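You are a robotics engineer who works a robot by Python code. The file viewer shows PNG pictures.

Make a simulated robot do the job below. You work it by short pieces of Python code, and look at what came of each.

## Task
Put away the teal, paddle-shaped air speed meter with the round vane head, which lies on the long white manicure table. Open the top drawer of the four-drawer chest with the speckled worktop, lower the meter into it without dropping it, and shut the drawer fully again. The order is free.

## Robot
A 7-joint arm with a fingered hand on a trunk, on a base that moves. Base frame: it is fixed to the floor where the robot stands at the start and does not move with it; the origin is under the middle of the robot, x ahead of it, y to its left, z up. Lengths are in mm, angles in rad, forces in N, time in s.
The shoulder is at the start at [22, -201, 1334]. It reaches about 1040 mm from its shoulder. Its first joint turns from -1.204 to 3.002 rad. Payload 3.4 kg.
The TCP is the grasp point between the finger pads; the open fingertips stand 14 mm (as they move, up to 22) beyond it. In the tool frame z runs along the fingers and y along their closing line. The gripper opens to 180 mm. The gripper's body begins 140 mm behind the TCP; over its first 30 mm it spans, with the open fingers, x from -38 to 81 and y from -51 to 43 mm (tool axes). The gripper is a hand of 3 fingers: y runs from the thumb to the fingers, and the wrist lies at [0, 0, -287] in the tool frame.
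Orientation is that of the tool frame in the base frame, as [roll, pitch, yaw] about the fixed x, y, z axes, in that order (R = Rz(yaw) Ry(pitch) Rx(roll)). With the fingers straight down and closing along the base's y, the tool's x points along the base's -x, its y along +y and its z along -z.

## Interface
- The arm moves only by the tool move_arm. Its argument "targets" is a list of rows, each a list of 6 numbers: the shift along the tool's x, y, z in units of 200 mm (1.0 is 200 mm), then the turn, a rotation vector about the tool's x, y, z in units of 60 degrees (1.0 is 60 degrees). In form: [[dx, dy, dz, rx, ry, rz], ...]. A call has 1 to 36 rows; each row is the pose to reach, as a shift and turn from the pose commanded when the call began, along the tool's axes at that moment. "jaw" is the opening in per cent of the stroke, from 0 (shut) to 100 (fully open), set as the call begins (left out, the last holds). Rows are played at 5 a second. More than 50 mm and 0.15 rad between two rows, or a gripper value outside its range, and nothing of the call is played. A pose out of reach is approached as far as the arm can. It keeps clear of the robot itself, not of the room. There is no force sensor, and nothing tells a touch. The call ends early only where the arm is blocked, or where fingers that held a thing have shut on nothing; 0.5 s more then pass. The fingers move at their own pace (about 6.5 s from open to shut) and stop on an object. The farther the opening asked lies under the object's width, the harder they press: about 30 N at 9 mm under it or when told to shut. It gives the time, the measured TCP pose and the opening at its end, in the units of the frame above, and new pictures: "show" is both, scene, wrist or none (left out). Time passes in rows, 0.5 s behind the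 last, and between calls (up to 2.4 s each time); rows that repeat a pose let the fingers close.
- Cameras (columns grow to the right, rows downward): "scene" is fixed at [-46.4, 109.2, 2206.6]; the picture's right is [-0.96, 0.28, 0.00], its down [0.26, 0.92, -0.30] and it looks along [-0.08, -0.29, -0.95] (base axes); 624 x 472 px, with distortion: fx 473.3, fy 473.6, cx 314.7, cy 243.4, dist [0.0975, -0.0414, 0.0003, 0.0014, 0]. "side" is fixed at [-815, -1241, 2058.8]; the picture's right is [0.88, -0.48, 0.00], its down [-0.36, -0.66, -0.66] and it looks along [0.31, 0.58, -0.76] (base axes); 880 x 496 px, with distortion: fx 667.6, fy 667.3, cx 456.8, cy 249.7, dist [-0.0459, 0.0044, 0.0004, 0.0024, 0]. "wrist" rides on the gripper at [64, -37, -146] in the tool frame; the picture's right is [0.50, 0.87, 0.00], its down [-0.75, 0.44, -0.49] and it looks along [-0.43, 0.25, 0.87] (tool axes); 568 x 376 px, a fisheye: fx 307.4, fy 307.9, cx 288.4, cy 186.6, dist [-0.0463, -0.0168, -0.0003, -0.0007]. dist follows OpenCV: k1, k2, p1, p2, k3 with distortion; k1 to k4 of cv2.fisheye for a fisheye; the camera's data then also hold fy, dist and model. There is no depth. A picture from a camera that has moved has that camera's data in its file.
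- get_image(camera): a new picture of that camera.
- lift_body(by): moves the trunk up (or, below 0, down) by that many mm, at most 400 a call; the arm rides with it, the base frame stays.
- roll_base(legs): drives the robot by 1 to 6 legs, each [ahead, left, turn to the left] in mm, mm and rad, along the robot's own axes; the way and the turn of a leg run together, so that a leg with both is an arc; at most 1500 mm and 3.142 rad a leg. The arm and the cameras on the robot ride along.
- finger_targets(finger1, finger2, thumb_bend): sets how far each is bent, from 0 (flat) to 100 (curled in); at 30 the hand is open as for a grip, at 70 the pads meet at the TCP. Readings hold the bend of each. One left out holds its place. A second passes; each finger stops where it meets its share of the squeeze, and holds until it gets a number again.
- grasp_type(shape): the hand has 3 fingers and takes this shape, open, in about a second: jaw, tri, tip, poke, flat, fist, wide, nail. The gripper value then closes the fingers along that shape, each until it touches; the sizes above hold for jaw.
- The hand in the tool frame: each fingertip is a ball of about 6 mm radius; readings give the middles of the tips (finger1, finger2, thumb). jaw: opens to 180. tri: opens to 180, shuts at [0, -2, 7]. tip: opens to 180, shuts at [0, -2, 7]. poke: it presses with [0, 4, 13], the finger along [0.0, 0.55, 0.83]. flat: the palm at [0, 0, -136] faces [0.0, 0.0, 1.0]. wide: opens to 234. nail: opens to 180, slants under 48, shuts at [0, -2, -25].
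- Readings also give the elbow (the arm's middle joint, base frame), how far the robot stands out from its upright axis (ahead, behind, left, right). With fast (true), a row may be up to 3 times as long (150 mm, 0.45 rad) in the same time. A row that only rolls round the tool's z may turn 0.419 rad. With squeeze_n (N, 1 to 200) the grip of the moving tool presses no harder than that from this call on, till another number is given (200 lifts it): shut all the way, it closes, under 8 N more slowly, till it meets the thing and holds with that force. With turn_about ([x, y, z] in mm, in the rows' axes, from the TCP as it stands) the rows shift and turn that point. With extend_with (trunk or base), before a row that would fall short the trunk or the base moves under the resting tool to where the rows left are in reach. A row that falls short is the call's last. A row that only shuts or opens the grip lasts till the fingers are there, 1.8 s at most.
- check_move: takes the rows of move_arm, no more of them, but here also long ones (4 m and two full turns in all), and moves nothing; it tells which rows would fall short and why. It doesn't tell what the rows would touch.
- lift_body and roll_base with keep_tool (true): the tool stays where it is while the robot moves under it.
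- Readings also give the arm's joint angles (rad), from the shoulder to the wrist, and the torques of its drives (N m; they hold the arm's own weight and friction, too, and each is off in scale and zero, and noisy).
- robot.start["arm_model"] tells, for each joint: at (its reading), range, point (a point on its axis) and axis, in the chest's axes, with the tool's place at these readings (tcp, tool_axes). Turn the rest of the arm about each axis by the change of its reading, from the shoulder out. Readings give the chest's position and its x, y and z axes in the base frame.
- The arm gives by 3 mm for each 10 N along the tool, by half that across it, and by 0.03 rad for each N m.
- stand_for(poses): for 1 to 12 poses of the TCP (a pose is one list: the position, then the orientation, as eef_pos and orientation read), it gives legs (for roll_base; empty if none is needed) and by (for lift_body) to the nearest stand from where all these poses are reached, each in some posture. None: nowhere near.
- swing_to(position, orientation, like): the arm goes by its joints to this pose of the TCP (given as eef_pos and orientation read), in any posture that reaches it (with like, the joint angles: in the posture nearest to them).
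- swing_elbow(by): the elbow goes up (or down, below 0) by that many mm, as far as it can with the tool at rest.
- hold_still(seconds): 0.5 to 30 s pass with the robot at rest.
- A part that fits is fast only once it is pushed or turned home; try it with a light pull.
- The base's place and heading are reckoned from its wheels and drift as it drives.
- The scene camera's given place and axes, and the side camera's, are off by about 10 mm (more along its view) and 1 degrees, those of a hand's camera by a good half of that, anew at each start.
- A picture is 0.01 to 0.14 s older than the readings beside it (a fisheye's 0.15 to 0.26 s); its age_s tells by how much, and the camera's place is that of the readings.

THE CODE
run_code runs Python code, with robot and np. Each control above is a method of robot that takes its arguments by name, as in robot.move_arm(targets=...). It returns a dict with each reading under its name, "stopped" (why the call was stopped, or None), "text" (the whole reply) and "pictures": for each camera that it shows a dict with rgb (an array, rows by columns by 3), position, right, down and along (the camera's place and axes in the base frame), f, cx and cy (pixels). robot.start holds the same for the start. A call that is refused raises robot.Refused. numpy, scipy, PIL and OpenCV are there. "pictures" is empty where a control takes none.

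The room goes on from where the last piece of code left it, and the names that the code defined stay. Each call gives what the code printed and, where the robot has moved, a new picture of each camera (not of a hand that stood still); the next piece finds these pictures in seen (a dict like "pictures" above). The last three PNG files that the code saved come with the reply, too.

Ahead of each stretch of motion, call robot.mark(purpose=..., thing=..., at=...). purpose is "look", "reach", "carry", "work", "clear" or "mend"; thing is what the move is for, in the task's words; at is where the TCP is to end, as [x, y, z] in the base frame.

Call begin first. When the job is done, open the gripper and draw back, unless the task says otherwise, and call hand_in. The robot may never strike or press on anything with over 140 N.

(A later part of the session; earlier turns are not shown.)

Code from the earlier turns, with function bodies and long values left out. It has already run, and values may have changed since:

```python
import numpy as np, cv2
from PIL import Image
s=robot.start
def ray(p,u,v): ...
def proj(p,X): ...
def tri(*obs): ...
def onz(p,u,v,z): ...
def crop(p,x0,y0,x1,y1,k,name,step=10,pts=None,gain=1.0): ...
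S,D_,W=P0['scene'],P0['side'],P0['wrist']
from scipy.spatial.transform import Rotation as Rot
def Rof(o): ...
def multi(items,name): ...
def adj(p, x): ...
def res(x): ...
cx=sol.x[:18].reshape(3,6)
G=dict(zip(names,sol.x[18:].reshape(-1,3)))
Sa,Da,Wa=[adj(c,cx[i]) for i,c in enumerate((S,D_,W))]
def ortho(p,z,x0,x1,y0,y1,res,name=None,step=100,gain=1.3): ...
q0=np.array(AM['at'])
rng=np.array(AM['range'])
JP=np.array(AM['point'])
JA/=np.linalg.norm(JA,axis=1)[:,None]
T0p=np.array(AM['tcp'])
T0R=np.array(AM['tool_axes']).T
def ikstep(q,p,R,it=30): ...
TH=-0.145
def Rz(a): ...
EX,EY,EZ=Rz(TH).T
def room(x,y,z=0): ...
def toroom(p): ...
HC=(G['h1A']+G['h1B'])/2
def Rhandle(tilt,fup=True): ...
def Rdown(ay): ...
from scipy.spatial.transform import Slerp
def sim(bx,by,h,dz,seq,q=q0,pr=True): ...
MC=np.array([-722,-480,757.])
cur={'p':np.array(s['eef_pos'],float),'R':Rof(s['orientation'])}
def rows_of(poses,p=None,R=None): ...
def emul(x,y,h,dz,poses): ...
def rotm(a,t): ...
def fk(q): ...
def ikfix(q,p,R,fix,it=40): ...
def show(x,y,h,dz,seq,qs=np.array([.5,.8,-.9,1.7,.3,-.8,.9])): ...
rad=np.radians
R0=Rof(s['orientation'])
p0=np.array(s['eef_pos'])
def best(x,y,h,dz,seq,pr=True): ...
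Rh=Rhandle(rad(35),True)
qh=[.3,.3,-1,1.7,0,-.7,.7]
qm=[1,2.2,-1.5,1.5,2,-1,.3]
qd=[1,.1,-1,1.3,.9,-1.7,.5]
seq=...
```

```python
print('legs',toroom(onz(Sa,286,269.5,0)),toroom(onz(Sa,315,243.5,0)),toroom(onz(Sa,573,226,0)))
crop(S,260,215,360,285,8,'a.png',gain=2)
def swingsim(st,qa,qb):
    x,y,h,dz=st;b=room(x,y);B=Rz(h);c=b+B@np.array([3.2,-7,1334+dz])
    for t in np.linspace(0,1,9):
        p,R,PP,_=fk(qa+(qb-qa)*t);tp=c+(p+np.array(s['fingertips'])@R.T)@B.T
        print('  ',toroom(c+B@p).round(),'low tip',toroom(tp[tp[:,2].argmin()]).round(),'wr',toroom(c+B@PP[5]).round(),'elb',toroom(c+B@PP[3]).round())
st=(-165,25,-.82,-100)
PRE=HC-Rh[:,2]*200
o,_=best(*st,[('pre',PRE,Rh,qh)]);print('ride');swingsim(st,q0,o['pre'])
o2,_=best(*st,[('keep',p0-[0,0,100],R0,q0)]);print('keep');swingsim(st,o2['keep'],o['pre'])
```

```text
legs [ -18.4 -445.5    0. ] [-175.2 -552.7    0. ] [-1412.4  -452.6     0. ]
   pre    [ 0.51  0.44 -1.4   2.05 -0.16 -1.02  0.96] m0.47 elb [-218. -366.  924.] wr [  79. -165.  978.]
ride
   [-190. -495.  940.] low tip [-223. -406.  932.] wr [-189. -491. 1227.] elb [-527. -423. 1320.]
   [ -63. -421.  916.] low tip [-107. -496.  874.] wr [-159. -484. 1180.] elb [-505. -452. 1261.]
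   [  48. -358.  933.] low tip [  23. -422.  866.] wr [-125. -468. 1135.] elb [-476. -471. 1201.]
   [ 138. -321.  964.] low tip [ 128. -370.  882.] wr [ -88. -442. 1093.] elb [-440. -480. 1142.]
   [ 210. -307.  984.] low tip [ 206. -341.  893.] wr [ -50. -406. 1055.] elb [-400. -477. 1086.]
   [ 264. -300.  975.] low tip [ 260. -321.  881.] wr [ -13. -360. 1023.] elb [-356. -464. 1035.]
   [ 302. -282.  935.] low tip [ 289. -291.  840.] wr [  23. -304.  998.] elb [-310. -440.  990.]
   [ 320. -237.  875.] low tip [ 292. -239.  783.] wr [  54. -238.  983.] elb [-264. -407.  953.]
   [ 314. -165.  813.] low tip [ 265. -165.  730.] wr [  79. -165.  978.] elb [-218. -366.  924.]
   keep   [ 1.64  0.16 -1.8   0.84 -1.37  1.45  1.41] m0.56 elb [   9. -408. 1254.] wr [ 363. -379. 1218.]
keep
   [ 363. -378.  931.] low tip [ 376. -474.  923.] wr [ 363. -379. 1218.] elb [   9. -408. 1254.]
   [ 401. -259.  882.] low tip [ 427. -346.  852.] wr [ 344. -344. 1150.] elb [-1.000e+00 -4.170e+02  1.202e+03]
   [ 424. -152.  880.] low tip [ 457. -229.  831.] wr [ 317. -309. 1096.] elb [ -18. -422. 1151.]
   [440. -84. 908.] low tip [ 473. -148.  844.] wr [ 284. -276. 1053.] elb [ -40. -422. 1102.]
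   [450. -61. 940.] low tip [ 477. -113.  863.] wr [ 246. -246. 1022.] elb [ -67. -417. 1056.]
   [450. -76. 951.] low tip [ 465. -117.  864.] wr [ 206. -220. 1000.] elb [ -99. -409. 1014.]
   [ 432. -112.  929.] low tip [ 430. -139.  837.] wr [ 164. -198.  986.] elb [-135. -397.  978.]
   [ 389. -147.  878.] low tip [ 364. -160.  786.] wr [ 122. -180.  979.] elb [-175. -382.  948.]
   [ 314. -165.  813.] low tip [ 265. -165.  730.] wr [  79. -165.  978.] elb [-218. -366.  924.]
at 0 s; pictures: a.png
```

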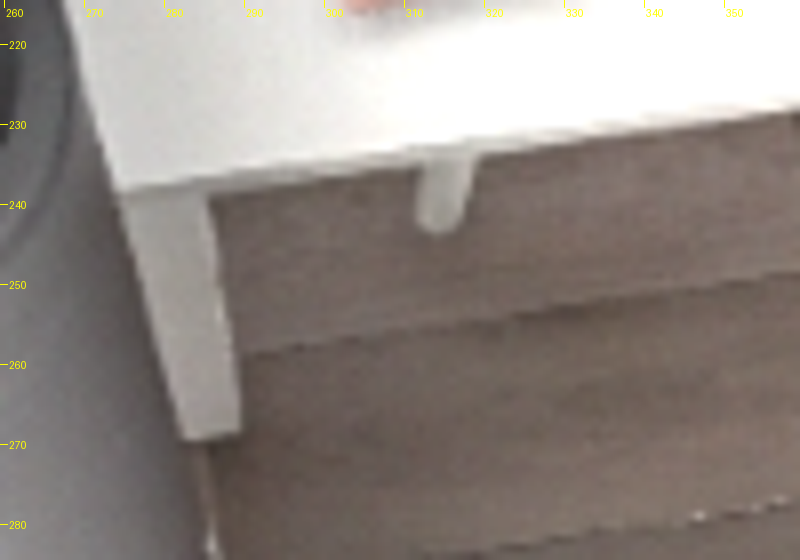

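```python
def upd(r,pr=True):
    cur['p']=np.array(r['eef_pos'],float);cur['R']=Rof(r['orientation']);cur['r']=r
    if pr:print('t',r['time'],'stopped',r['stopped'],'pos',r['eef_pos'],'room',toroom(r['eef_pos']),'ori',r['orientation'],'w',r['grip_width'],'\n q',r['joint angles'],'tq',r['joint torques'],'elbow',toroom(r['elbow']),'base',r['robot x, y, heading'],'\n tips',r['fingertips'],r['bend'])
    return r
robot.mark(purpose='reach',thing='handle of the top drawer',at=[float(v) for v in HC.round()])
b=room(-165,25)[:2]-np.array([.3,-1.3]);th=-.824
V=np.array([[np.sin(th)/th,-(1-np.cos(th))/th],[(1-np.cos(th))/th,np.sin(th)/th]])
leg=np.linalg.solve(V,Rz(-.004)[:2,:2]@b);print(leg)
r=upd(robot.roll_base(legs=[[float(leg[0]),float(leg[1]),th]]))
print(r['text'])
if r['stopped'] is None:
    r=upd(robot.lift_body(by=-100));print(r['text'])
```

```text
[-171.42577422  -18.19216191]
t 2.7 stopped None pos [-270.5, -460.2, 1032.7] room [-201.2 -494.5 1032.7] ori [3.14, -0.001, 2.311] w 179.9 
 q [0.565, 1.841, -0.761, 2.131, -1.475, 1.297, 1.951] tq [4.72, 14.88, 6.72, 0.37, 1.19, 0.04, 0.16] elbow [-535.1 -419.8 1415.6] base [-163.1, 48.4, -0.83] 
 tips [[82.0, 48.7, 6.7], [-83.2, 48.2, 6.7], [0.4, -96.4, 7.6]] [30.0, 30.0, 30.0]
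time: 2.7
eef_pos: [-270.5, -460.2, 1032.7]
orientation: [3.14, -0.001, 2.311]
grip_width: 179.9
shape: jaw
bend: [30.0, 30.0, 30.0]
fingertips: [[82.0, 48.7, 6.7], [-83.2, 48.2, 6.7], [0.4, -96.4, 7.6]]
joint angles: [0.565, 1.841, -0.761, 2.131, -1.475, 1.297, 1.951]
joint torques: [4.72, 14.88, 6.72, 0.37, 1.19, 0.04, 0.16]
elbow: [-590.1, -338.1, 1415.6]
trunk travel left (down, up): [-440.0, 102.0]
robot x, y, heading: [-163.1, 48.4, -0.83]
stands out: [397.0, 280.0, 267.0, 661.0]
chest position: [-165.1, 44.2, 1333.5]
chest axes: [[0.6735, -0.7391, -0.0072], [0.7392, 0.6735, 0.0061], [0.0004, -0.0095, 1.0]]
t 4.6 stopped None pos [-270.8, -461.8, 932.7] room [-201.2 -496.1  932.7] ori [-3.141, 0.0, 2.311] w 179.9 
 q [0.393, 1.981, -0.663, 2.161, -1.391, 1.134, 1.916] tq [4.83, 16.34, 6.11, -0.48, 1.12, -0.18, 0.16] elbow [-514.  -414.7 1368.1] base [-163.0, 48.1, -0.828] 
 tips [[82.0, 48.7, 6.7], [-83.2, 48.2, 6.7], [0.4, -96.4, 7.6]] [30.0, 30.0, 30.0]
time: 4.6
eef_pos: [-270.8, -461.8, 932.7]
orientation: [-3.141, 0.0, 2.311]
grip_width: 179.9
shape: jaw
bend: [30.0, 30.0, 30.0]
fingertips: [[82.0, 48.7, 6.7], [-83.2, 48.2, 6.7], [0.4, -96.4, 7.6]]
joint angles: [0.393, 1.981, -0.663, 2.161, -1.391, 1.134, 1.916]
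joint torques: [4.83, 16.34, 6.11, -0.48, 1.12, -0.18, 0.16]
elbow: [-568.5, -336.1, 1368.1]
trunk travel left (down, up): [-340.0, 202.0]
robot x, y, heading: [-163.0, 48.1, -0.828]
stands out: [397.0, 280.0, 267.0, 647.0]
chest position: [-156.5, 36.2, 1232.5]
chest axes: [[0.6734, -0.7379, -0.0438], [0.7388, 0.6739, 0.0059], [0.0251, -0.0363, 0.999]]
at 5 s; pictures: scene, wrist, side
```

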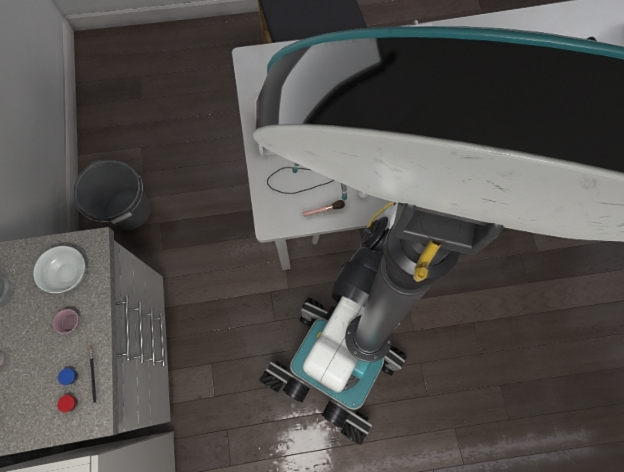

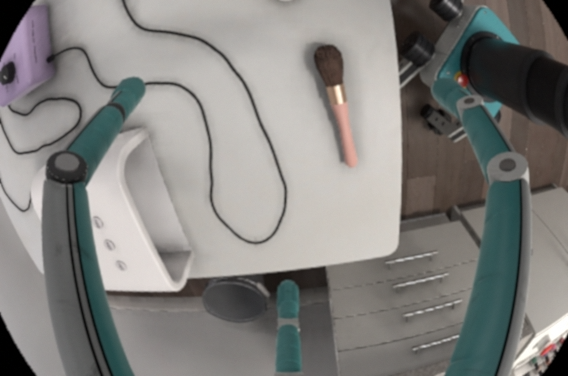

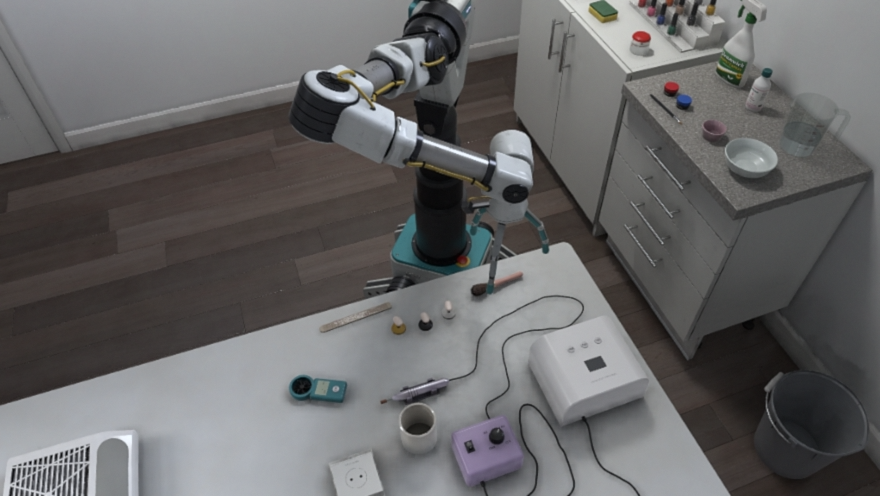

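```python
LOG=[]
def keep(tag):
    LOG.append(dict(tag=tag,pics=dict(seen),r=cur['r']));return LOG[-1]
L1=keep('stand')
print(seen['scene']['position'],seen['side']['position'],seen['wrist']['position'])
def chest(r=None):
    r=r or cur['r'];return np.array(r['chest position']),np.array(r['chest axes']).T
def solve(P,Q,qs):
    c,B=chest();q,e=ikfix(np.array(qs,float),B.T@(P-c),B.T@Q,2);return q,e
def swingsim(qa,qb):
    c,B=chest()
    for t in np.linspace(0,1,9):
        p,R,PP,_=fk(qa+(qb-qa)*t);tp=c+(p+np.array(cur['r']['fingertips'])@R.T)@B.T
        print('  ',toroom(c+B@p).round(),'low tip',toroom(tp[tp[:,2].argmin()]).round(),'wr',toroom(c+B@PP[5]).round(),'elb',toroom(c+B@PP[3]).round())
Rh=Rhandle(rad(30),True)
PRE=HC-Rh[:,2]*200
qp,e=solve(PRE,Rh,[.51,.44,-1.45,2.05,-.16,-1.02,.96]);print(qp,e)
swingsim(np.array(cur['r']['joint angles']),qp)
def tipsof(r):return np.array(r['eef_pos'])+np.array(r['fingertips'])@Rof(r['orientation']).T
D1=adj(seen['side'],cx[1]);W1=adj(seen['wrist'],cx[2])
crop(D1,455,200,565,305,8,'a.png',pts=proj(D1,tipsof(cur['r'])))
crop(W1,360,230,480,360,7,'b.png',pts=proj(W1,[G[f'h{k}{e}'] for k in '1234' for e in 'AB']))
```

```text
[ -46.4  109.2 2206.6] [ -815.  -1241.   2058.8] [-342.4 -440.2 1076.6]
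[ 0.50467683  0.4923061  -1.45        2.01191034 -0.35697767 -0.89958638
  1.08581431] 0.00029929317676441095
   [-198. -489.  935.] low tip [-259. -564.  928.] wr [-197. -488. 1222.] elb [-514. -413. 1368.]
   [ -89. -433.  902.] low tip [-140. -505.  862.] wr [-181. -487. 1169.] elb [-510. -441. 1300.]
   [  12. -388.  900.] low tip [ -26. -449.  835.] wr [-156. -475. 1116.] elb [-494. -461. 1231.]
   [  97. -357.  910.] low tip [  72. -405.  830.] wr [-125. -452. 1065.] elb [-469. -470. 1163.]
   [ 167. -338.  916.] low tip [ 149. -372.  827.] wr [ -89. -417. 1021.] elb [-434. -469. 1098.]
   [ 222. -320.  905.] low tip [ 207. -341.  812.] wr [ -50. -369.  984.] elb [-393. -458. 1040.]
   [ 264. -289.  877.] low tip [ 245. -300.  783.] wr [ -10. -311.  958.] elb [-345. -438.  989.]
   [ 293. -238.  838.] low tip [ 265. -240.  745.] wr [  26. -242.  944.] elb [-294. -407.  948.]
   [ 305. -165.  798.] low tip [ 263. -165.  711.] wr [  56. -165.  942.] elb [-240. -369.  917.]
at 5 s; pictures: a.png, b.png
```

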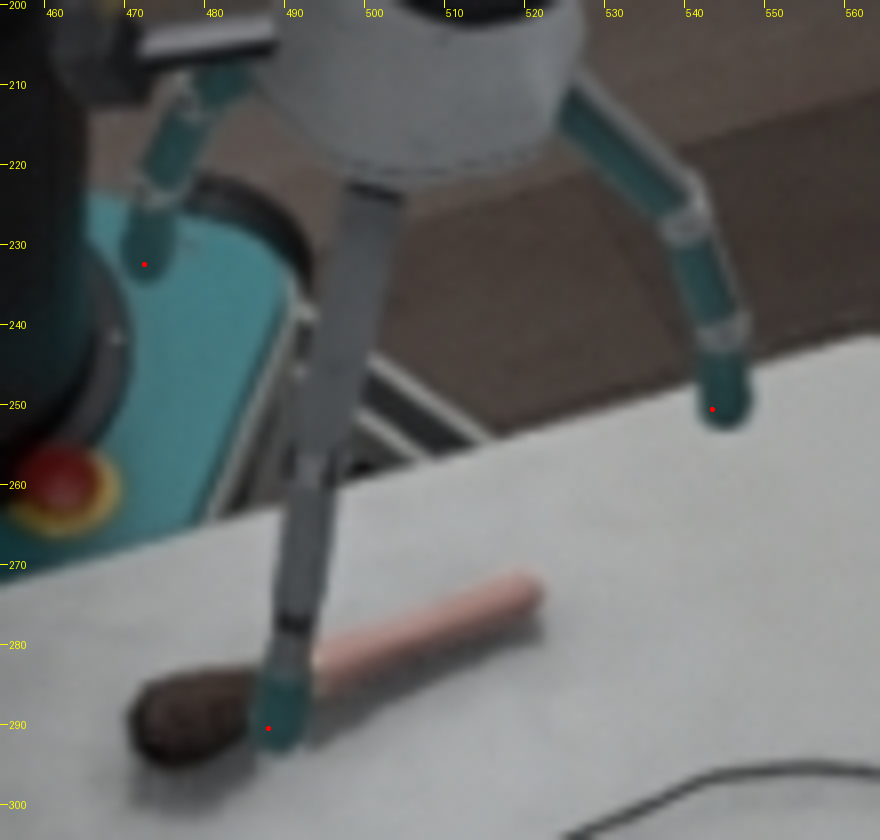

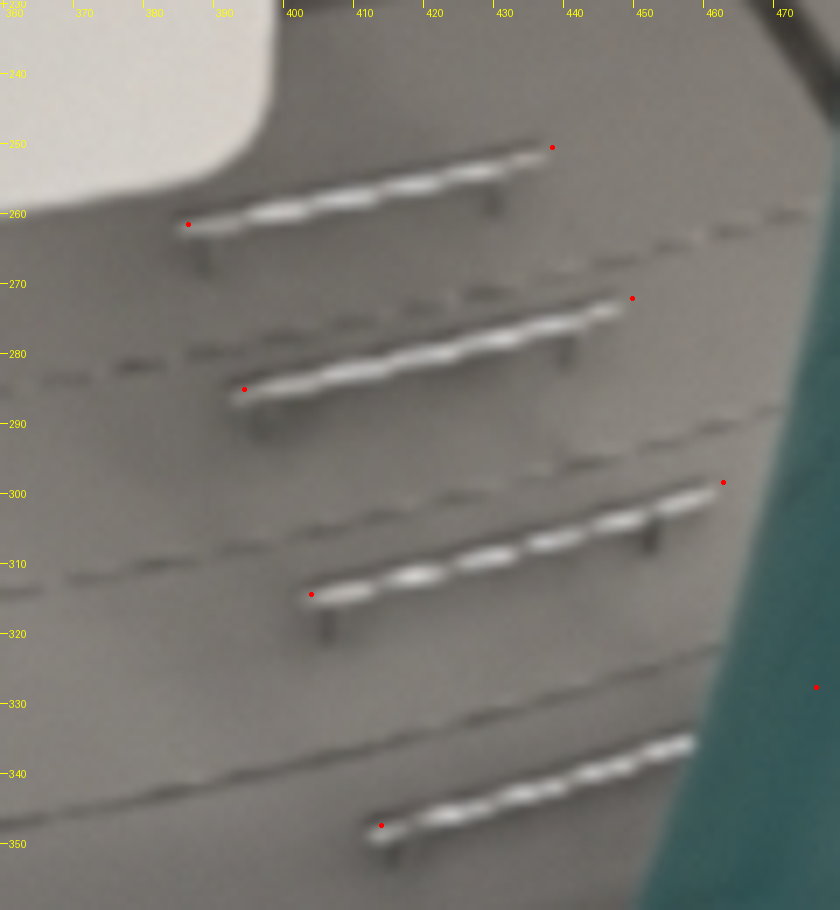

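```python
def eul(R):return [float(v) for v in Rot.from_matrix(R).as_euler('xyz')]
def fl(v):return [float(x) for x in v]
cmd={}
def line(P,Q,n,p=None,R=None,ease=True):
    p=cmd['p'] if p is None else p;R=cmd['R'] if R is None else R
    sl=Slerp([0,1],Rot.from_matrix([R,Q]));t=np.linspace(0,1,n+1)[1:]
    if ease:t=.5*t+.5*(3*t**2-2*t**3)
    t=np.clip(t,0,1)
    return [(p+(P-p)*u,sl(u).as_matrix()) for u in t]
def go(poses,**kw):
    r=robot.move_arm(targets=rows_of(poses,cmd['p'],cmd['R']),**kw);upd(r)
    cmd['p'],cmd['R']=poses[-1]
    print(' miss',(cur['p']-cmd['p']).round(1),Rot.from_matrix(cur['R']@cmd['R'].T).magnitude().round(4))
    if r['stopped']:print(r['text'])
    return r
def chk(poses):
    print(robot.check_move(targets=rows_of(poses,cmd['p'],cmd['R']))['text'])
qp,e=solve(PRE,Rh,[.51,.44,-1.55,2.05,-.16,-1.02,.96])
r=upd(robot.swing_to(position=fl(PRE),orientation=eul(Rh),like=fl(qp)))
cmd['p'],cmd['R']=PRE,Rh
if r['stopped'] is None and np.linalg.norm(cur['p']-PRE)<10:
    go(line(HC-Rh[:,2]*60,Rh,12),jaw=24)
```

```text
t 9.2 stopped None pos [277.5, -207.6, 797.7] room [ 304.6 -165.3  797.7] ori [2.098, -0.001, 1.429] w 179.9 
 q [0.538, 0.492, -1.489, 2.009, -0.361, -0.911, 1.121] tq [9.38, 0.11, 3.86, 9.55, -1.43, 0.18, 0.13] elbow [-236.2 -374.1  922.4] base [-163.0, 48.1, -0.828] 
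 tips [[82.0, 48.7, 6.7], [-83.2, 48.2, 6.7], [0.4, -96.4, 7.6]] [30.0, 30.0, 30.0]
t 12.1 stopped None pos [398.4, -225.8, 729.2] room [ 426.8 -165.9  729.2] ori [2.094, -0.002, 1.428] w 41.2 
 q [0.604, 0.227, -1.45, 1.501, -0.347, -0.67, 1.166] tq [13.04, -3.56, 4.35, 8.66, -1.11, 0.36, 0.2] elbow [-144.9 -322.3  910.9] base [-163.0, 48.1, -0.828] 
 tips [[23.6, 13.5, 7.5], [-24.2, 14.0, 8.0], [0.1, -27.5, 7.7]] [60.0, 60.0, 61.0]
Traceback (most recent call last):
  File "code15", line 23, in <module>
    go(line(HC-Rh[:,2]*60,Rh,12),jaw=24)
    ~~^^^^^^^^^^^^^^^^^^^^^^^^^^^^^^^^^^
  File "code15", line 14, in go
    print(' miss',(cur['p']-cmd['p']).round(1),Rot.from_matrix(cur['R']@cmd['R'].T).magnitude().round(4))
                                               ^^^^^^^^^^^^^^^^^^^^^^^^^^^^^^^^^^^^^^^^^^^^^^^^^^^^^^
AttributeError: 'float' object has no attribute 'round'
at 12 s; pictures: scene, wrist, side
```

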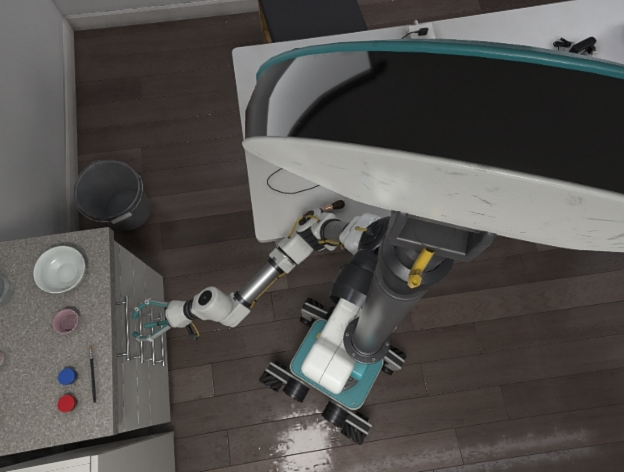

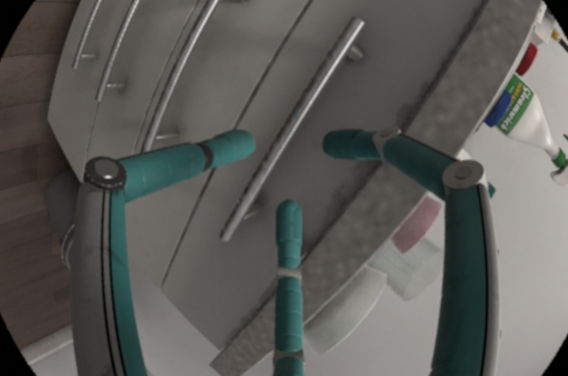

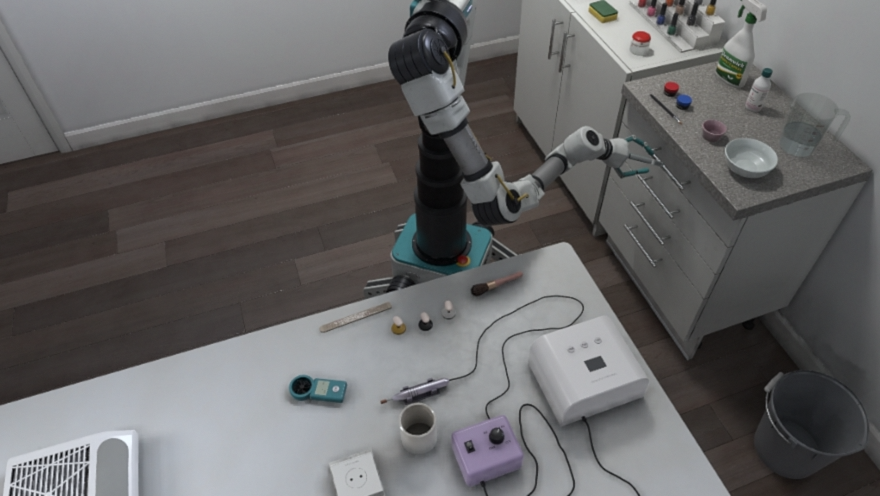

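```python
def go(poses,**kw):
    r=robot.move_arm(targets=rows_of(poses,cmd['p'],cmd['R']),**kw);upd(r)
    cmd['p'],cmd['R']=poses[-1]
    print(' miss',(cur['p']-cmd['p']).round(1),round(float(Rot.from_matrix(cur['R']@cmd['R'].T).magnitude()),4))
    if r['stopped']:print(r['text'])
    return r
L2=keep('prehandle')
def cams(P=None):
    P=P or seen;return adj(P['scene'],cx[0]),adj(P['side'],cx[1]),adj(P['wrist'],cx[2])
S2,D2,W2=cams()
PT=list(tipsof(cur['r']))+[G[k] for k in('h1A','h1B','pA','pB','h3A','h4A','wtA','wtB')]
crop(S2,105,285,205,370,10,'a.png',pts=proj(S2,PT),gain=1.4)
crop(D2,600,125,700,200,10,'b.png',pts=proj(D2,PT),gain=1.4)
crop(W2,180,0,420,280,4,'c.png',pts=proj(W2,PT),gain=1.5)
```

```text
at 12 s; pictures: a.png, b.png, c.png
```

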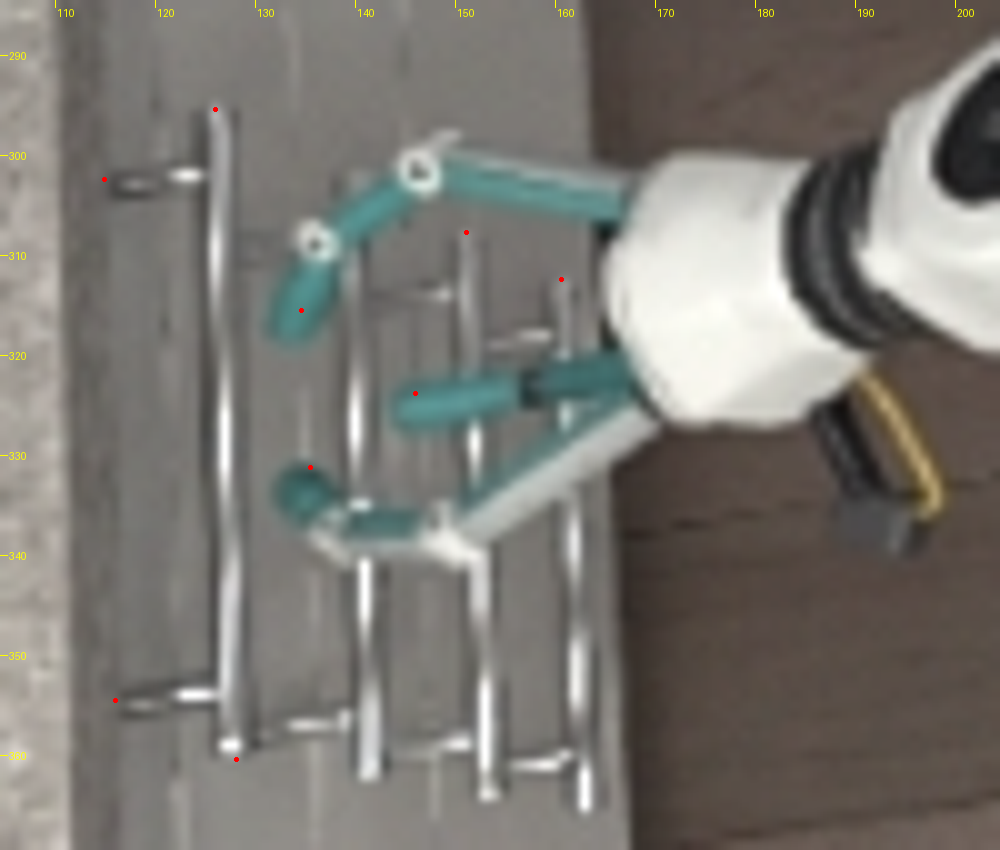

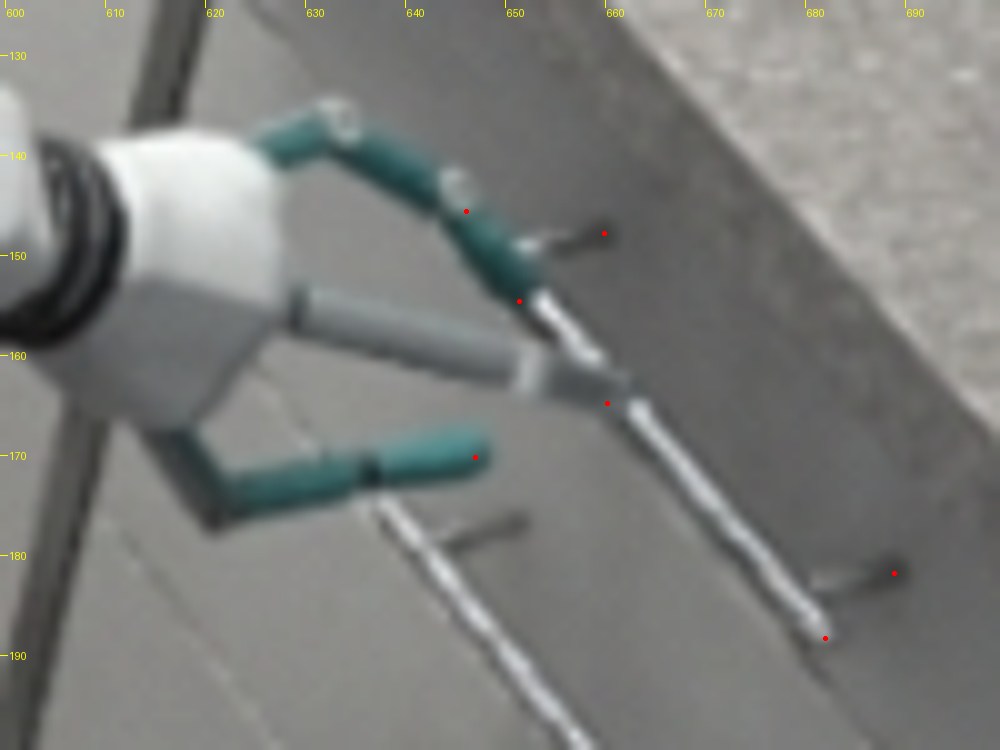

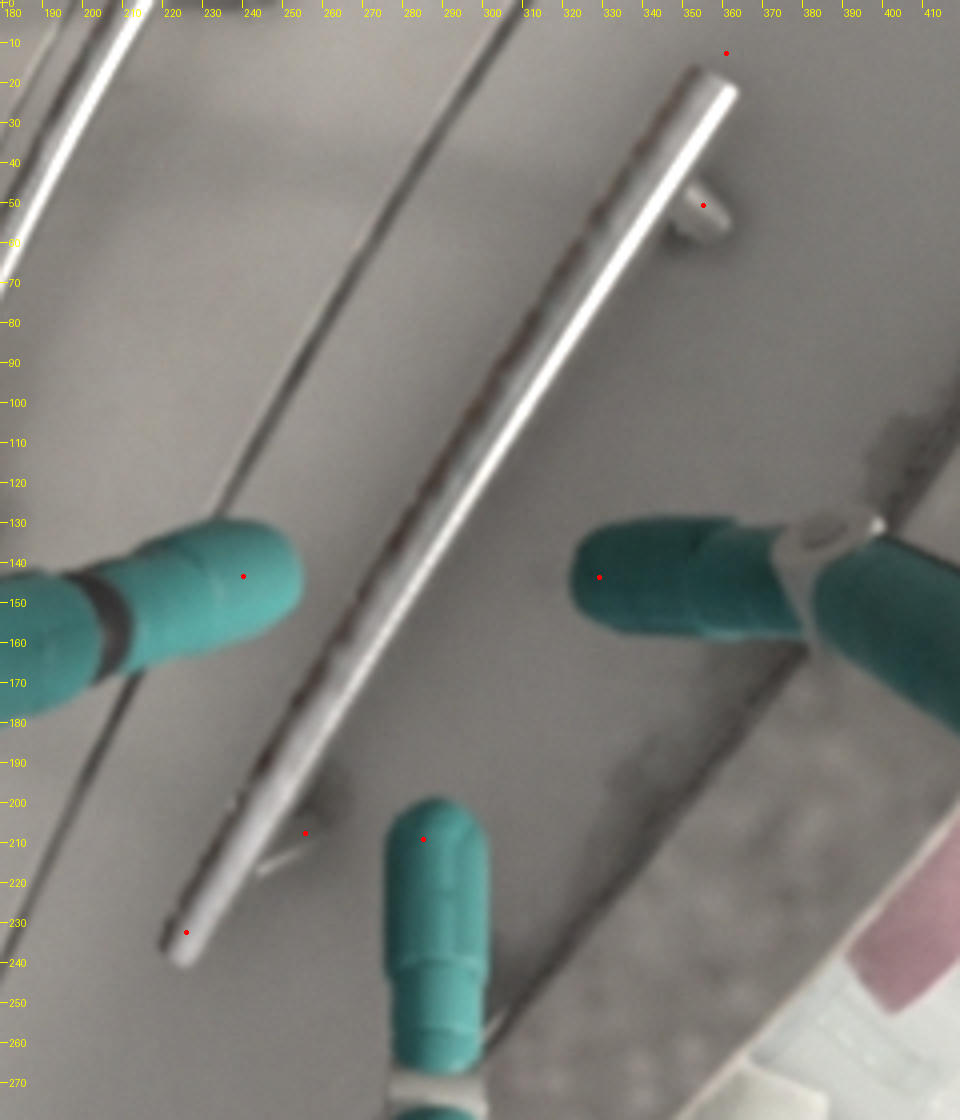

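```python
GH=HC+Rh[:,2]*3+Rh[:,1]*3.5-EY*4
chk([(GH,Rh),(GH-EX*110,Rh),(GH-EX*220,Rh),(GH-EX*220-Rh[:,2]*50,Rh)])
go(line(GH,Rh,6))
go([(GH,Rh)],jaw=0)
```

```text
every row is in reach
fingertips at the last pose, as now bent (base frame): [[209.0, -177.0, 733.0], [203.0, -225.0, 733.0], [185.0, -198.0, 697.0]]
t 13.8 stopped None pos [452.5, -237.5, 701.3] room [ 482.1 -169.6  701.3] ori [2.094, -0.002, 1.428] w 41.1 
 q [0.639, 0.086, -1.428, 1.21, -0.374, -0.518, 1.208] tq [14.23, -5.62, 3.95, 8.1, -1.06, 0.28, 0.28] elbow [ -98.9 -288.7  919.3] base [-163.0, 48.1, -0.828] 
 tips [[23.6, 13.5, 7.5], [-24.2, 14.0, 8.0], [0.1, -27.5, 7.7]] [60.0, 60.0, 61.0]
 miss [-0.3 -0.4  1.4] 0.003
t 15.6 stopped None pos [453.6, -237.9, 698.2] room [ 483.2 -169.9  698.2] ori [2.097, -0.003, 1.427] w 3.9 
 q [0.639, 0.084, -1.426, 1.201, -0.377, -0.515, 1.21] tq [15.18, -6.11, 5.65, 10.32, -2.05, 0.52, 0.27] elbow [ -98.9 -287.1  918.4] base [-163.0, 48.2, -0.828] 
 tips [[2.7, 0.9, 5.7], [-4.0, 1.6, 5.9], [0.5, -6.8, 5.6]] [71.0, 71.0, 68.0]
 miss [ 0.8 -0.8 -1.7] 0.0042
at 16 s; pictures: scene, wrist, side
```

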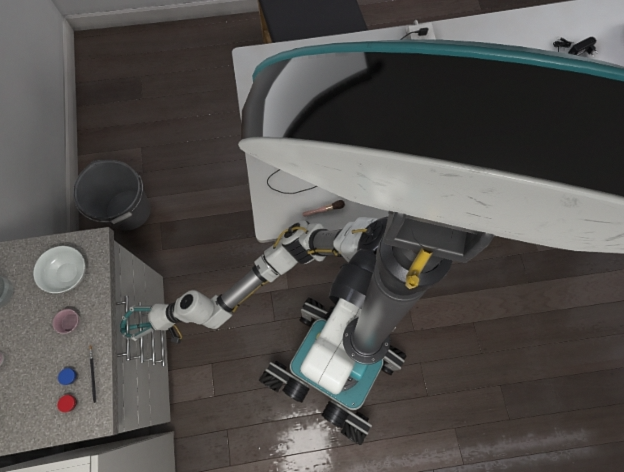

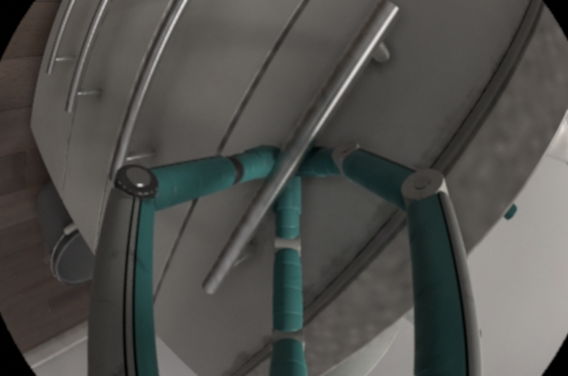

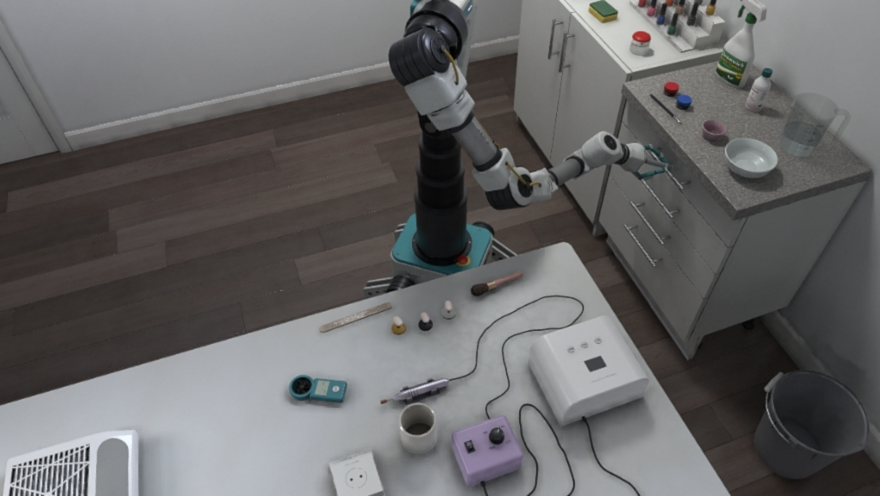

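```python
L3=keep('gripped')
GO=GH-EX*220-EZ*2
robot.mark(purpose='work',thing='top drawer (pull it open)',at=fl(GO.round()))
def sline(P,Q,n):
    p,R=cmd['p'],cmd['R'];sl=Slerp([0,1],Rot.from_matrix([R,Q]));t=np.linspace(0,1,n+1)[1:];t=np.clip(.15*t+.85*(3*t**2-2*t**3),0,1)
    return [(p+(P-p)*u,sl(u).as_matrix()) for u in t]
r=go(sline(GO,Rh,17))
```

```text
t 19.5 stopped None pos [236.4, -206.5, 697.1] room [ 263.8 -170.2  697.1] ori [2.095, -0.003, 1.429] w 4.6 
 q [0.328, 0.525, -1.414, 1.791, -0.644, -0.658, 1.267] tq [6.56, 2.77, 2.05, 10.12, -1.34, 0.23, 0.23] elbow [-294.3 -340.7  901.7] base [-163.0, 48.1, -0.828] 
 tips [[2.7, 0.9, 5.7], [-4.0, 1.6, 5.9], [0.1, -5.0, 4.9]] [71.0, 71.0, 68.0]
 miss [ 1.3 -1.1 -0.8] 0.0044
at 20 s; pictures: scene, wrist, side
```

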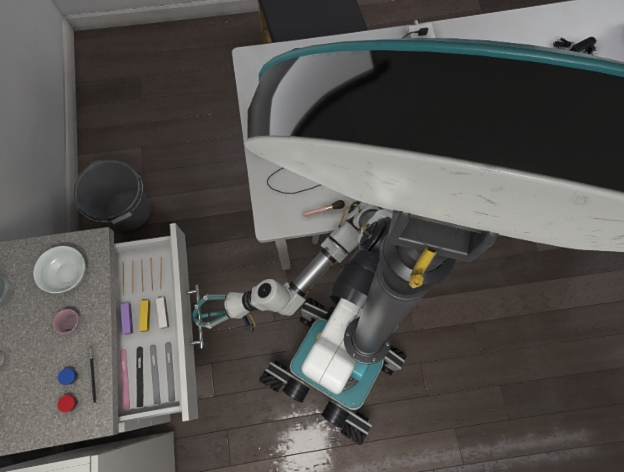

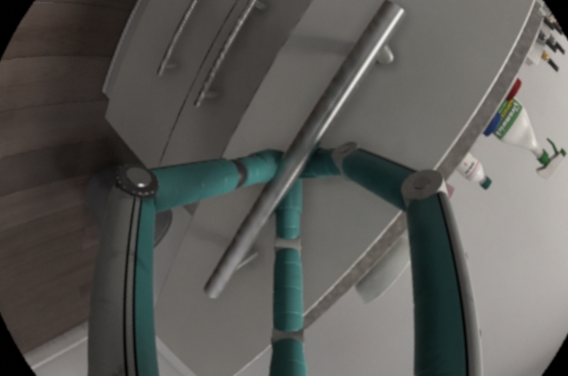

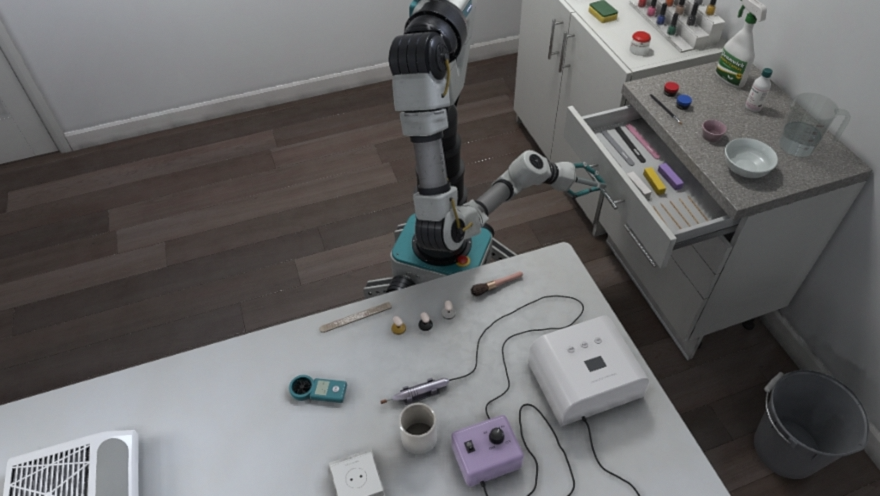

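```python
L4=keep('open220')
S4,D4,W4=cams()
crop(S4,100,215,215,440,6,'a.png',gain=1.3)
crop(D4,555,90,745,275,6,'b.png',gain=1.4)
```

```text
at 20 s; pictures: a.png, b.png
```

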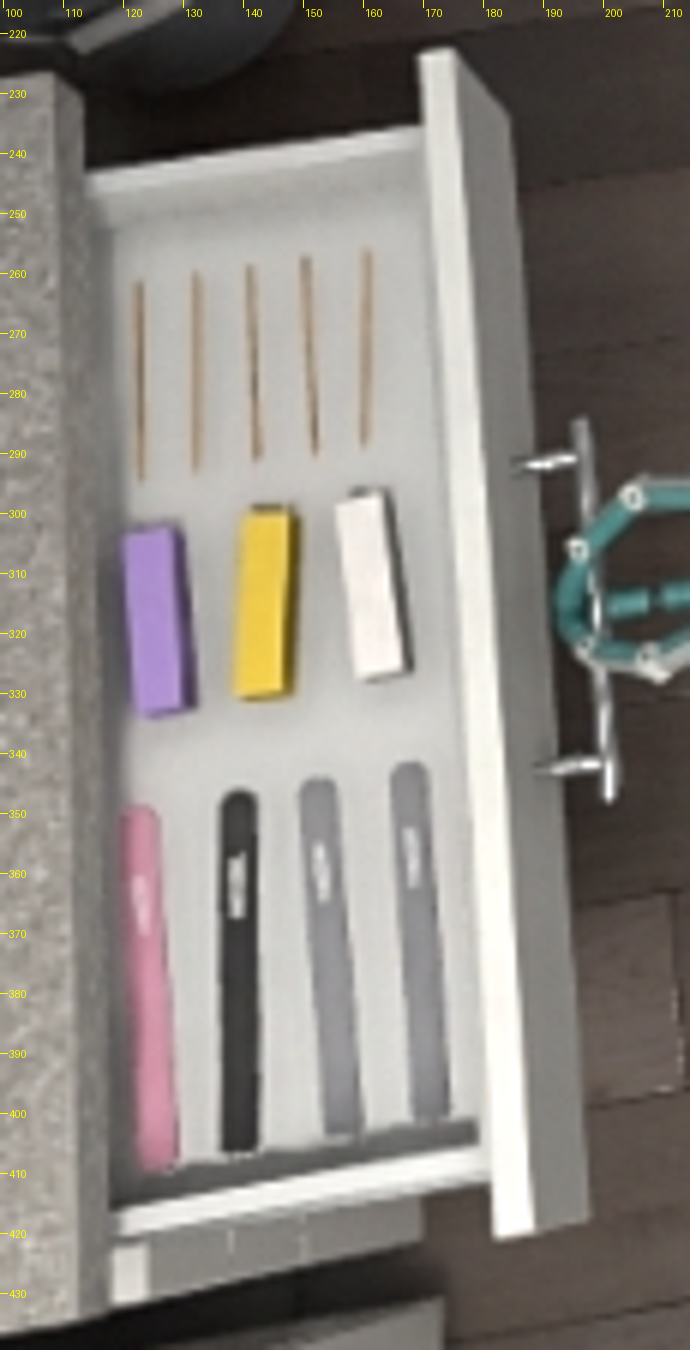

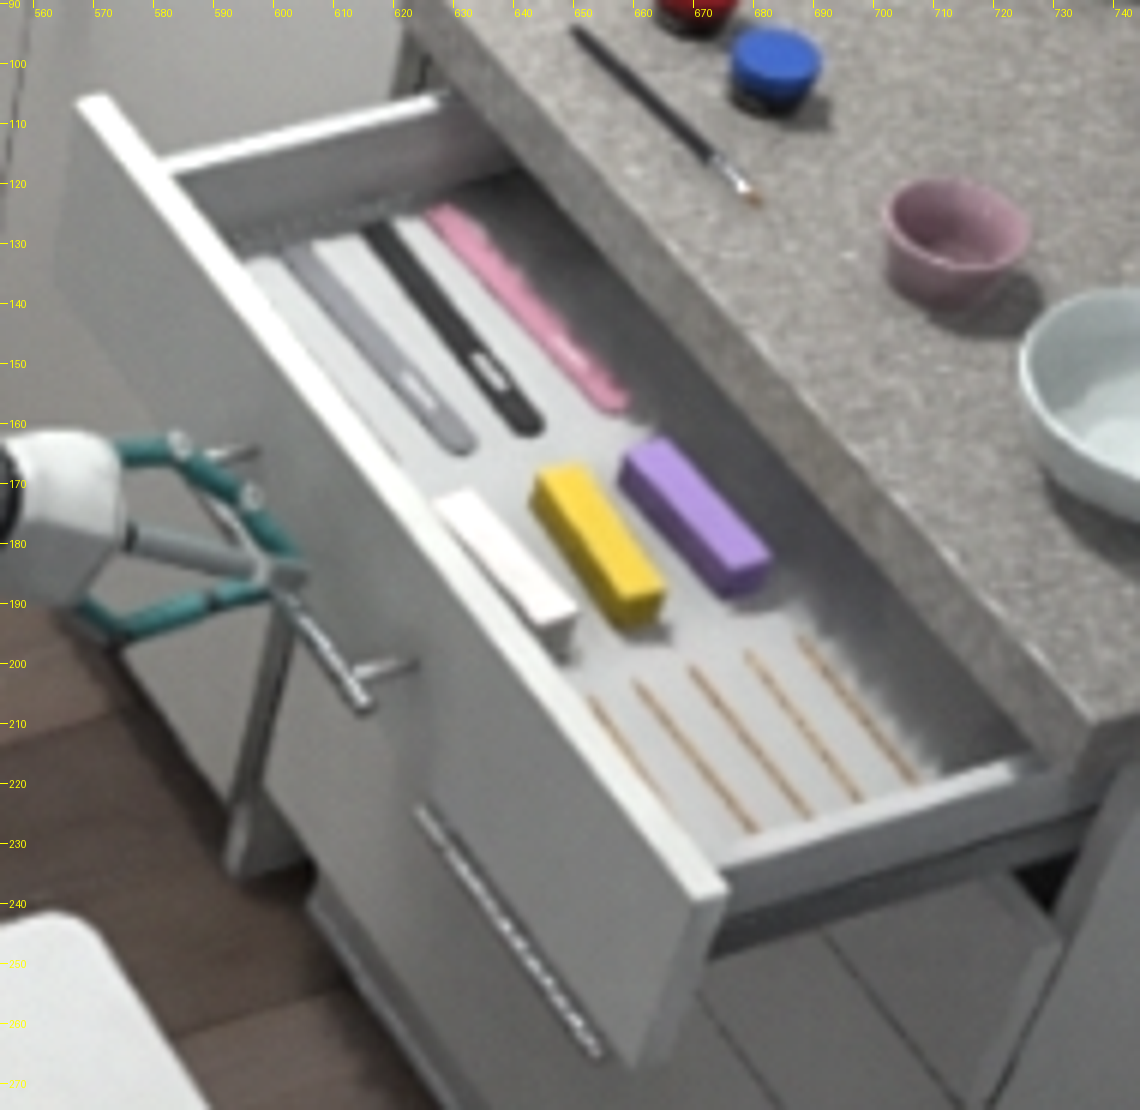

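```python
def sc(X,Y):return (100+X/6-.5,215+Y/6-.5)
def sd_(X,Y):return (555+X/6-.5,90+Y/6-.5)
for n,a,b in [('stick1',(141,482),(799,636)),('stick2',(197,473),(746,650)),('stick3',(257,462),(690,666)),('stick4',(316,456),(635,680)),('blklabel',(237,884),(488,371)),('greylabel',(321,870),(417,392)),('yellowtop',(263,603),(600,532)),('purpletop',(154,621),(697,503)),('front top A',(436,52),(709,893)),('front top B',(514,1236),(92,100)),('hA',(580,420),(367,710))]:
    X,e=tri((S4,*sc(*a)),(D4,*sd_(*b)));print(n,toroom(X),e)
def inroom(p):
    q=dict(p)
    for k in('position','right','down','along'):q[k]=Rz(-TH)@np.array(p[k])
    return q
a=ortho(inroom(S4),668,250,700,-520,200,.7,step=50);b=ortho(inroom(D4),668,250,700,-520,200,.7,step=50,gain=1.8)
O=Image.new('RGB',(a.width*2+5,a.height));O.paste(a,(0,0));O.paste(b,(a.width+5,0));O.save('a.png')
print('worktop back corner',toroom(onz(D4,872,170,797)))
```

```text
stick1 [ 497.5 -276.   672.2] [0.7, 0.7]
stick2 [ 467.7 -275.8  672.8] [0.2, 0.2]
stick3 [ 435.6 -276.6  673.6] [0.1, 0.1]
stick4 [ 405.3 -275.2  673.1] [0.3, 0.3]
blklabel [452.2 -57.1 677.2] [1.1, 1.1]
greylabel [410.7 -57.3 675.4] [1.2, 1.2]
yellowtop [ 429.2 -196.1  693.3] [0.2, 0.2]
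purpletop [ 484.5 -195.7  694.6] [0.1, 0.1]
front top A [ 305.2 -463.5  756.5] [0.6, 0.6]
front top B [306.3 131.5 753. ] [0.1, 0.1]
hA [ 259.1 -266.9  696.3] [0.6, 0.6]
worktop back corner [ 945.4 -464.4  797. ]
at 20 s; pictures: a.png
```

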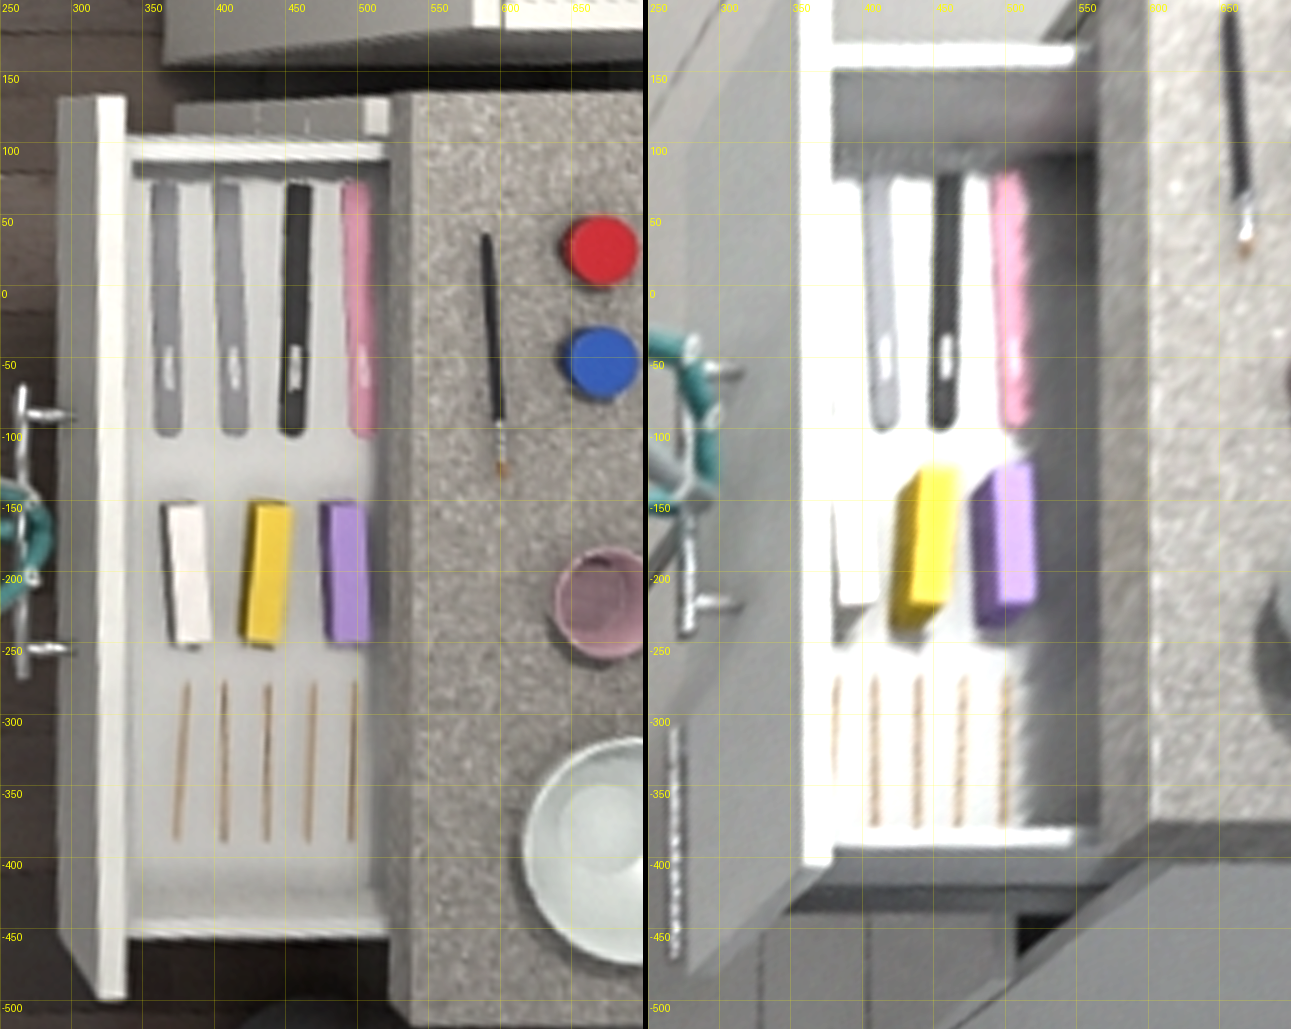

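```python
G2=GO-EX*110
chk([(G2,Rh),(G2-Rh[:,2]*45,Rh)])
c,B=chest();print('shoulder',toroom(c+B@JP[1]))
def look(n,P,Q,qs):
    c,B=chest();q,e=solve(P,Q,qs);PP=fk(q)[2]
    print(f'{n:7s}',q.round(2),'e%.3f m%.2f'%(e,min((q-rng[:,0]).min(),(rng[:,1]-q).min())),'elb',toroom(c+B@PP[3]).round(),'wr',toroom(c+B@PP[5]).round());return q
qn=np.array(cur['r']['joint angles'])
q=look('pull',G2,Rh,qn);q=look('back',G2-Rh[:,2]*45,Rh,q)
for P in [(428,-260,830),(428,-260,683),(389,-40,687),(340,-40,687)]:
    look(str(P),room(*P),Rdown(TH),[1.07,0,-1.6,1.15,1.12,-1.35,.55])
ims=[robot.get_image(camera='side') for _ in range(4)]
print(ims[0].keys())
```

```text
every row is in reach
fingertips at the last pose, as now bent (base frame): [[94.0, -182.0, 718.0], [93.0, -188.0, 718.0], [89.0, -184.0, 713.0]]
shoulder [-265.5 -144.7 1234.4]
pull    [ 0.17  0.75 -1.41  1.94 -0.91 -0.64  1.46] e0.000 m0.57 elb [-385. -359.  936.] wr [ -96. -169.  842.]
back    [ 0.11  0.85 -1.41  2.05 -0.96 -0.66  1.48] e0.000 m0.46 elb [-417. -368.  959.] wr [-135. -169.  864.]
(428, -260, 830) [ 1.42 -0.1  -1.6   1.02  1.41 -1.46  0.45] e0.000 m0.30 elb [  68. -325. 1161.] wr [ 428. -260. 1117.]
(428, -260, 683) [ 1.18 -0.31 -1.6   0.53  1.27 -1.27  0.21] e0.000 m0.09 elb [  79. -234. 1084.] wr [ 428. -260.  970.]
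(389, -40, 687) [ 1.03 -0.37 -1.6   0.99  1.01 -1.43  0.72] e0.000 m0.04 elb [  64. -199. 1041.] wr [389. -40. 974.]
(340, -40, 687) [ 0.98 -0.22 -1.6   1.28  0.95 -1.51  0.85] e0.000 m0.18 elb [  37. -244. 1016.] wr [340. -40. 974.]
dict_keys(['stopped', 'text', 'taken', 'pictures'])
at 20 s; pictures: scene, wrist, side
```

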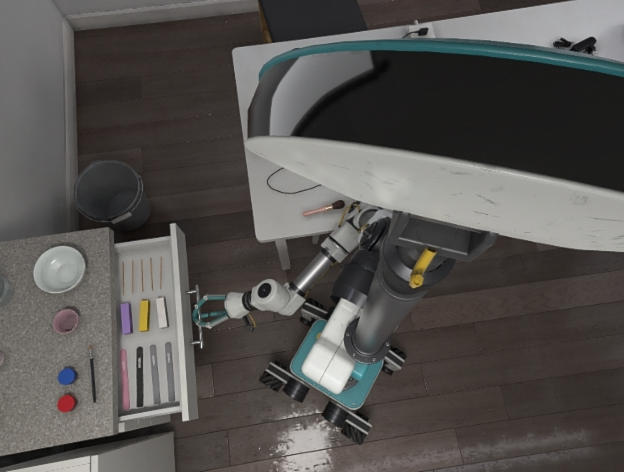

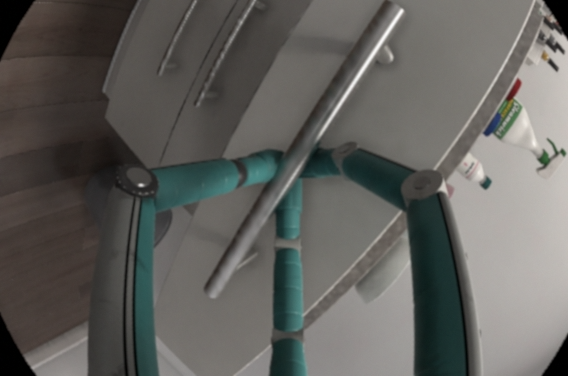

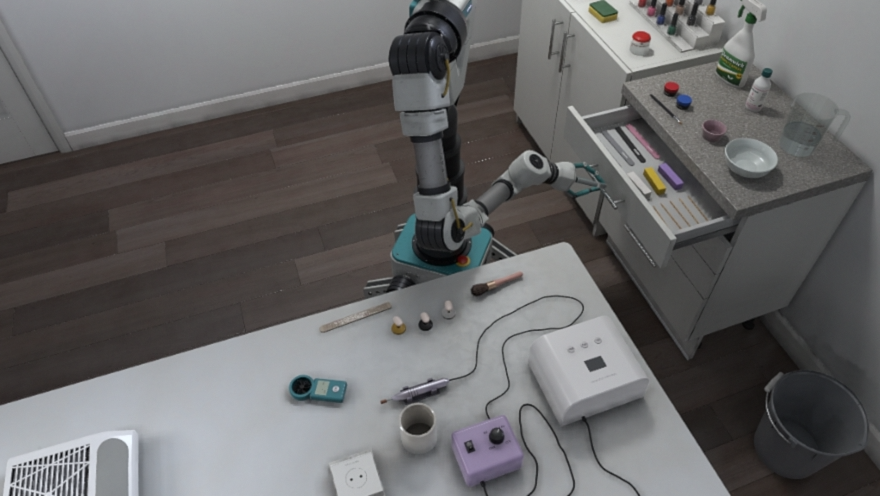

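```python
robot.mark(purpose='work',thing='top drawer (pull it on, to its bare part)',at=fl(G2.round()))
r=go(line(G2,Rh,13,ease=False),squeeze_n=10)
```

```text
t 22.6 stopped None pos [130.9, -191.5, 697.5] room [ 157.2 -170.6  697.5] ori [2.095, -0.003, 1.429] w 2.4 
 q [0.147, 0.728, -1.384, 1.944, -0.88, -0.635, 1.4] tq [1.94, 8.57, -0.03, 10.59, -1.24, -0.32, 0.22] elbow [-389.  -350.6  926. ] base [-163.0, 48.2, -0.828] 
 tips [[4.1, 2.3, 6.7], [-4.0, 1.9, 7.1], [-0.2, -6.9, 6.1]] [71.0, 71.0, 69.0]
 miss [ 4.7 -2.  -0.4] 0.0044
at 23 s; pictures: scene, wrist, side
```

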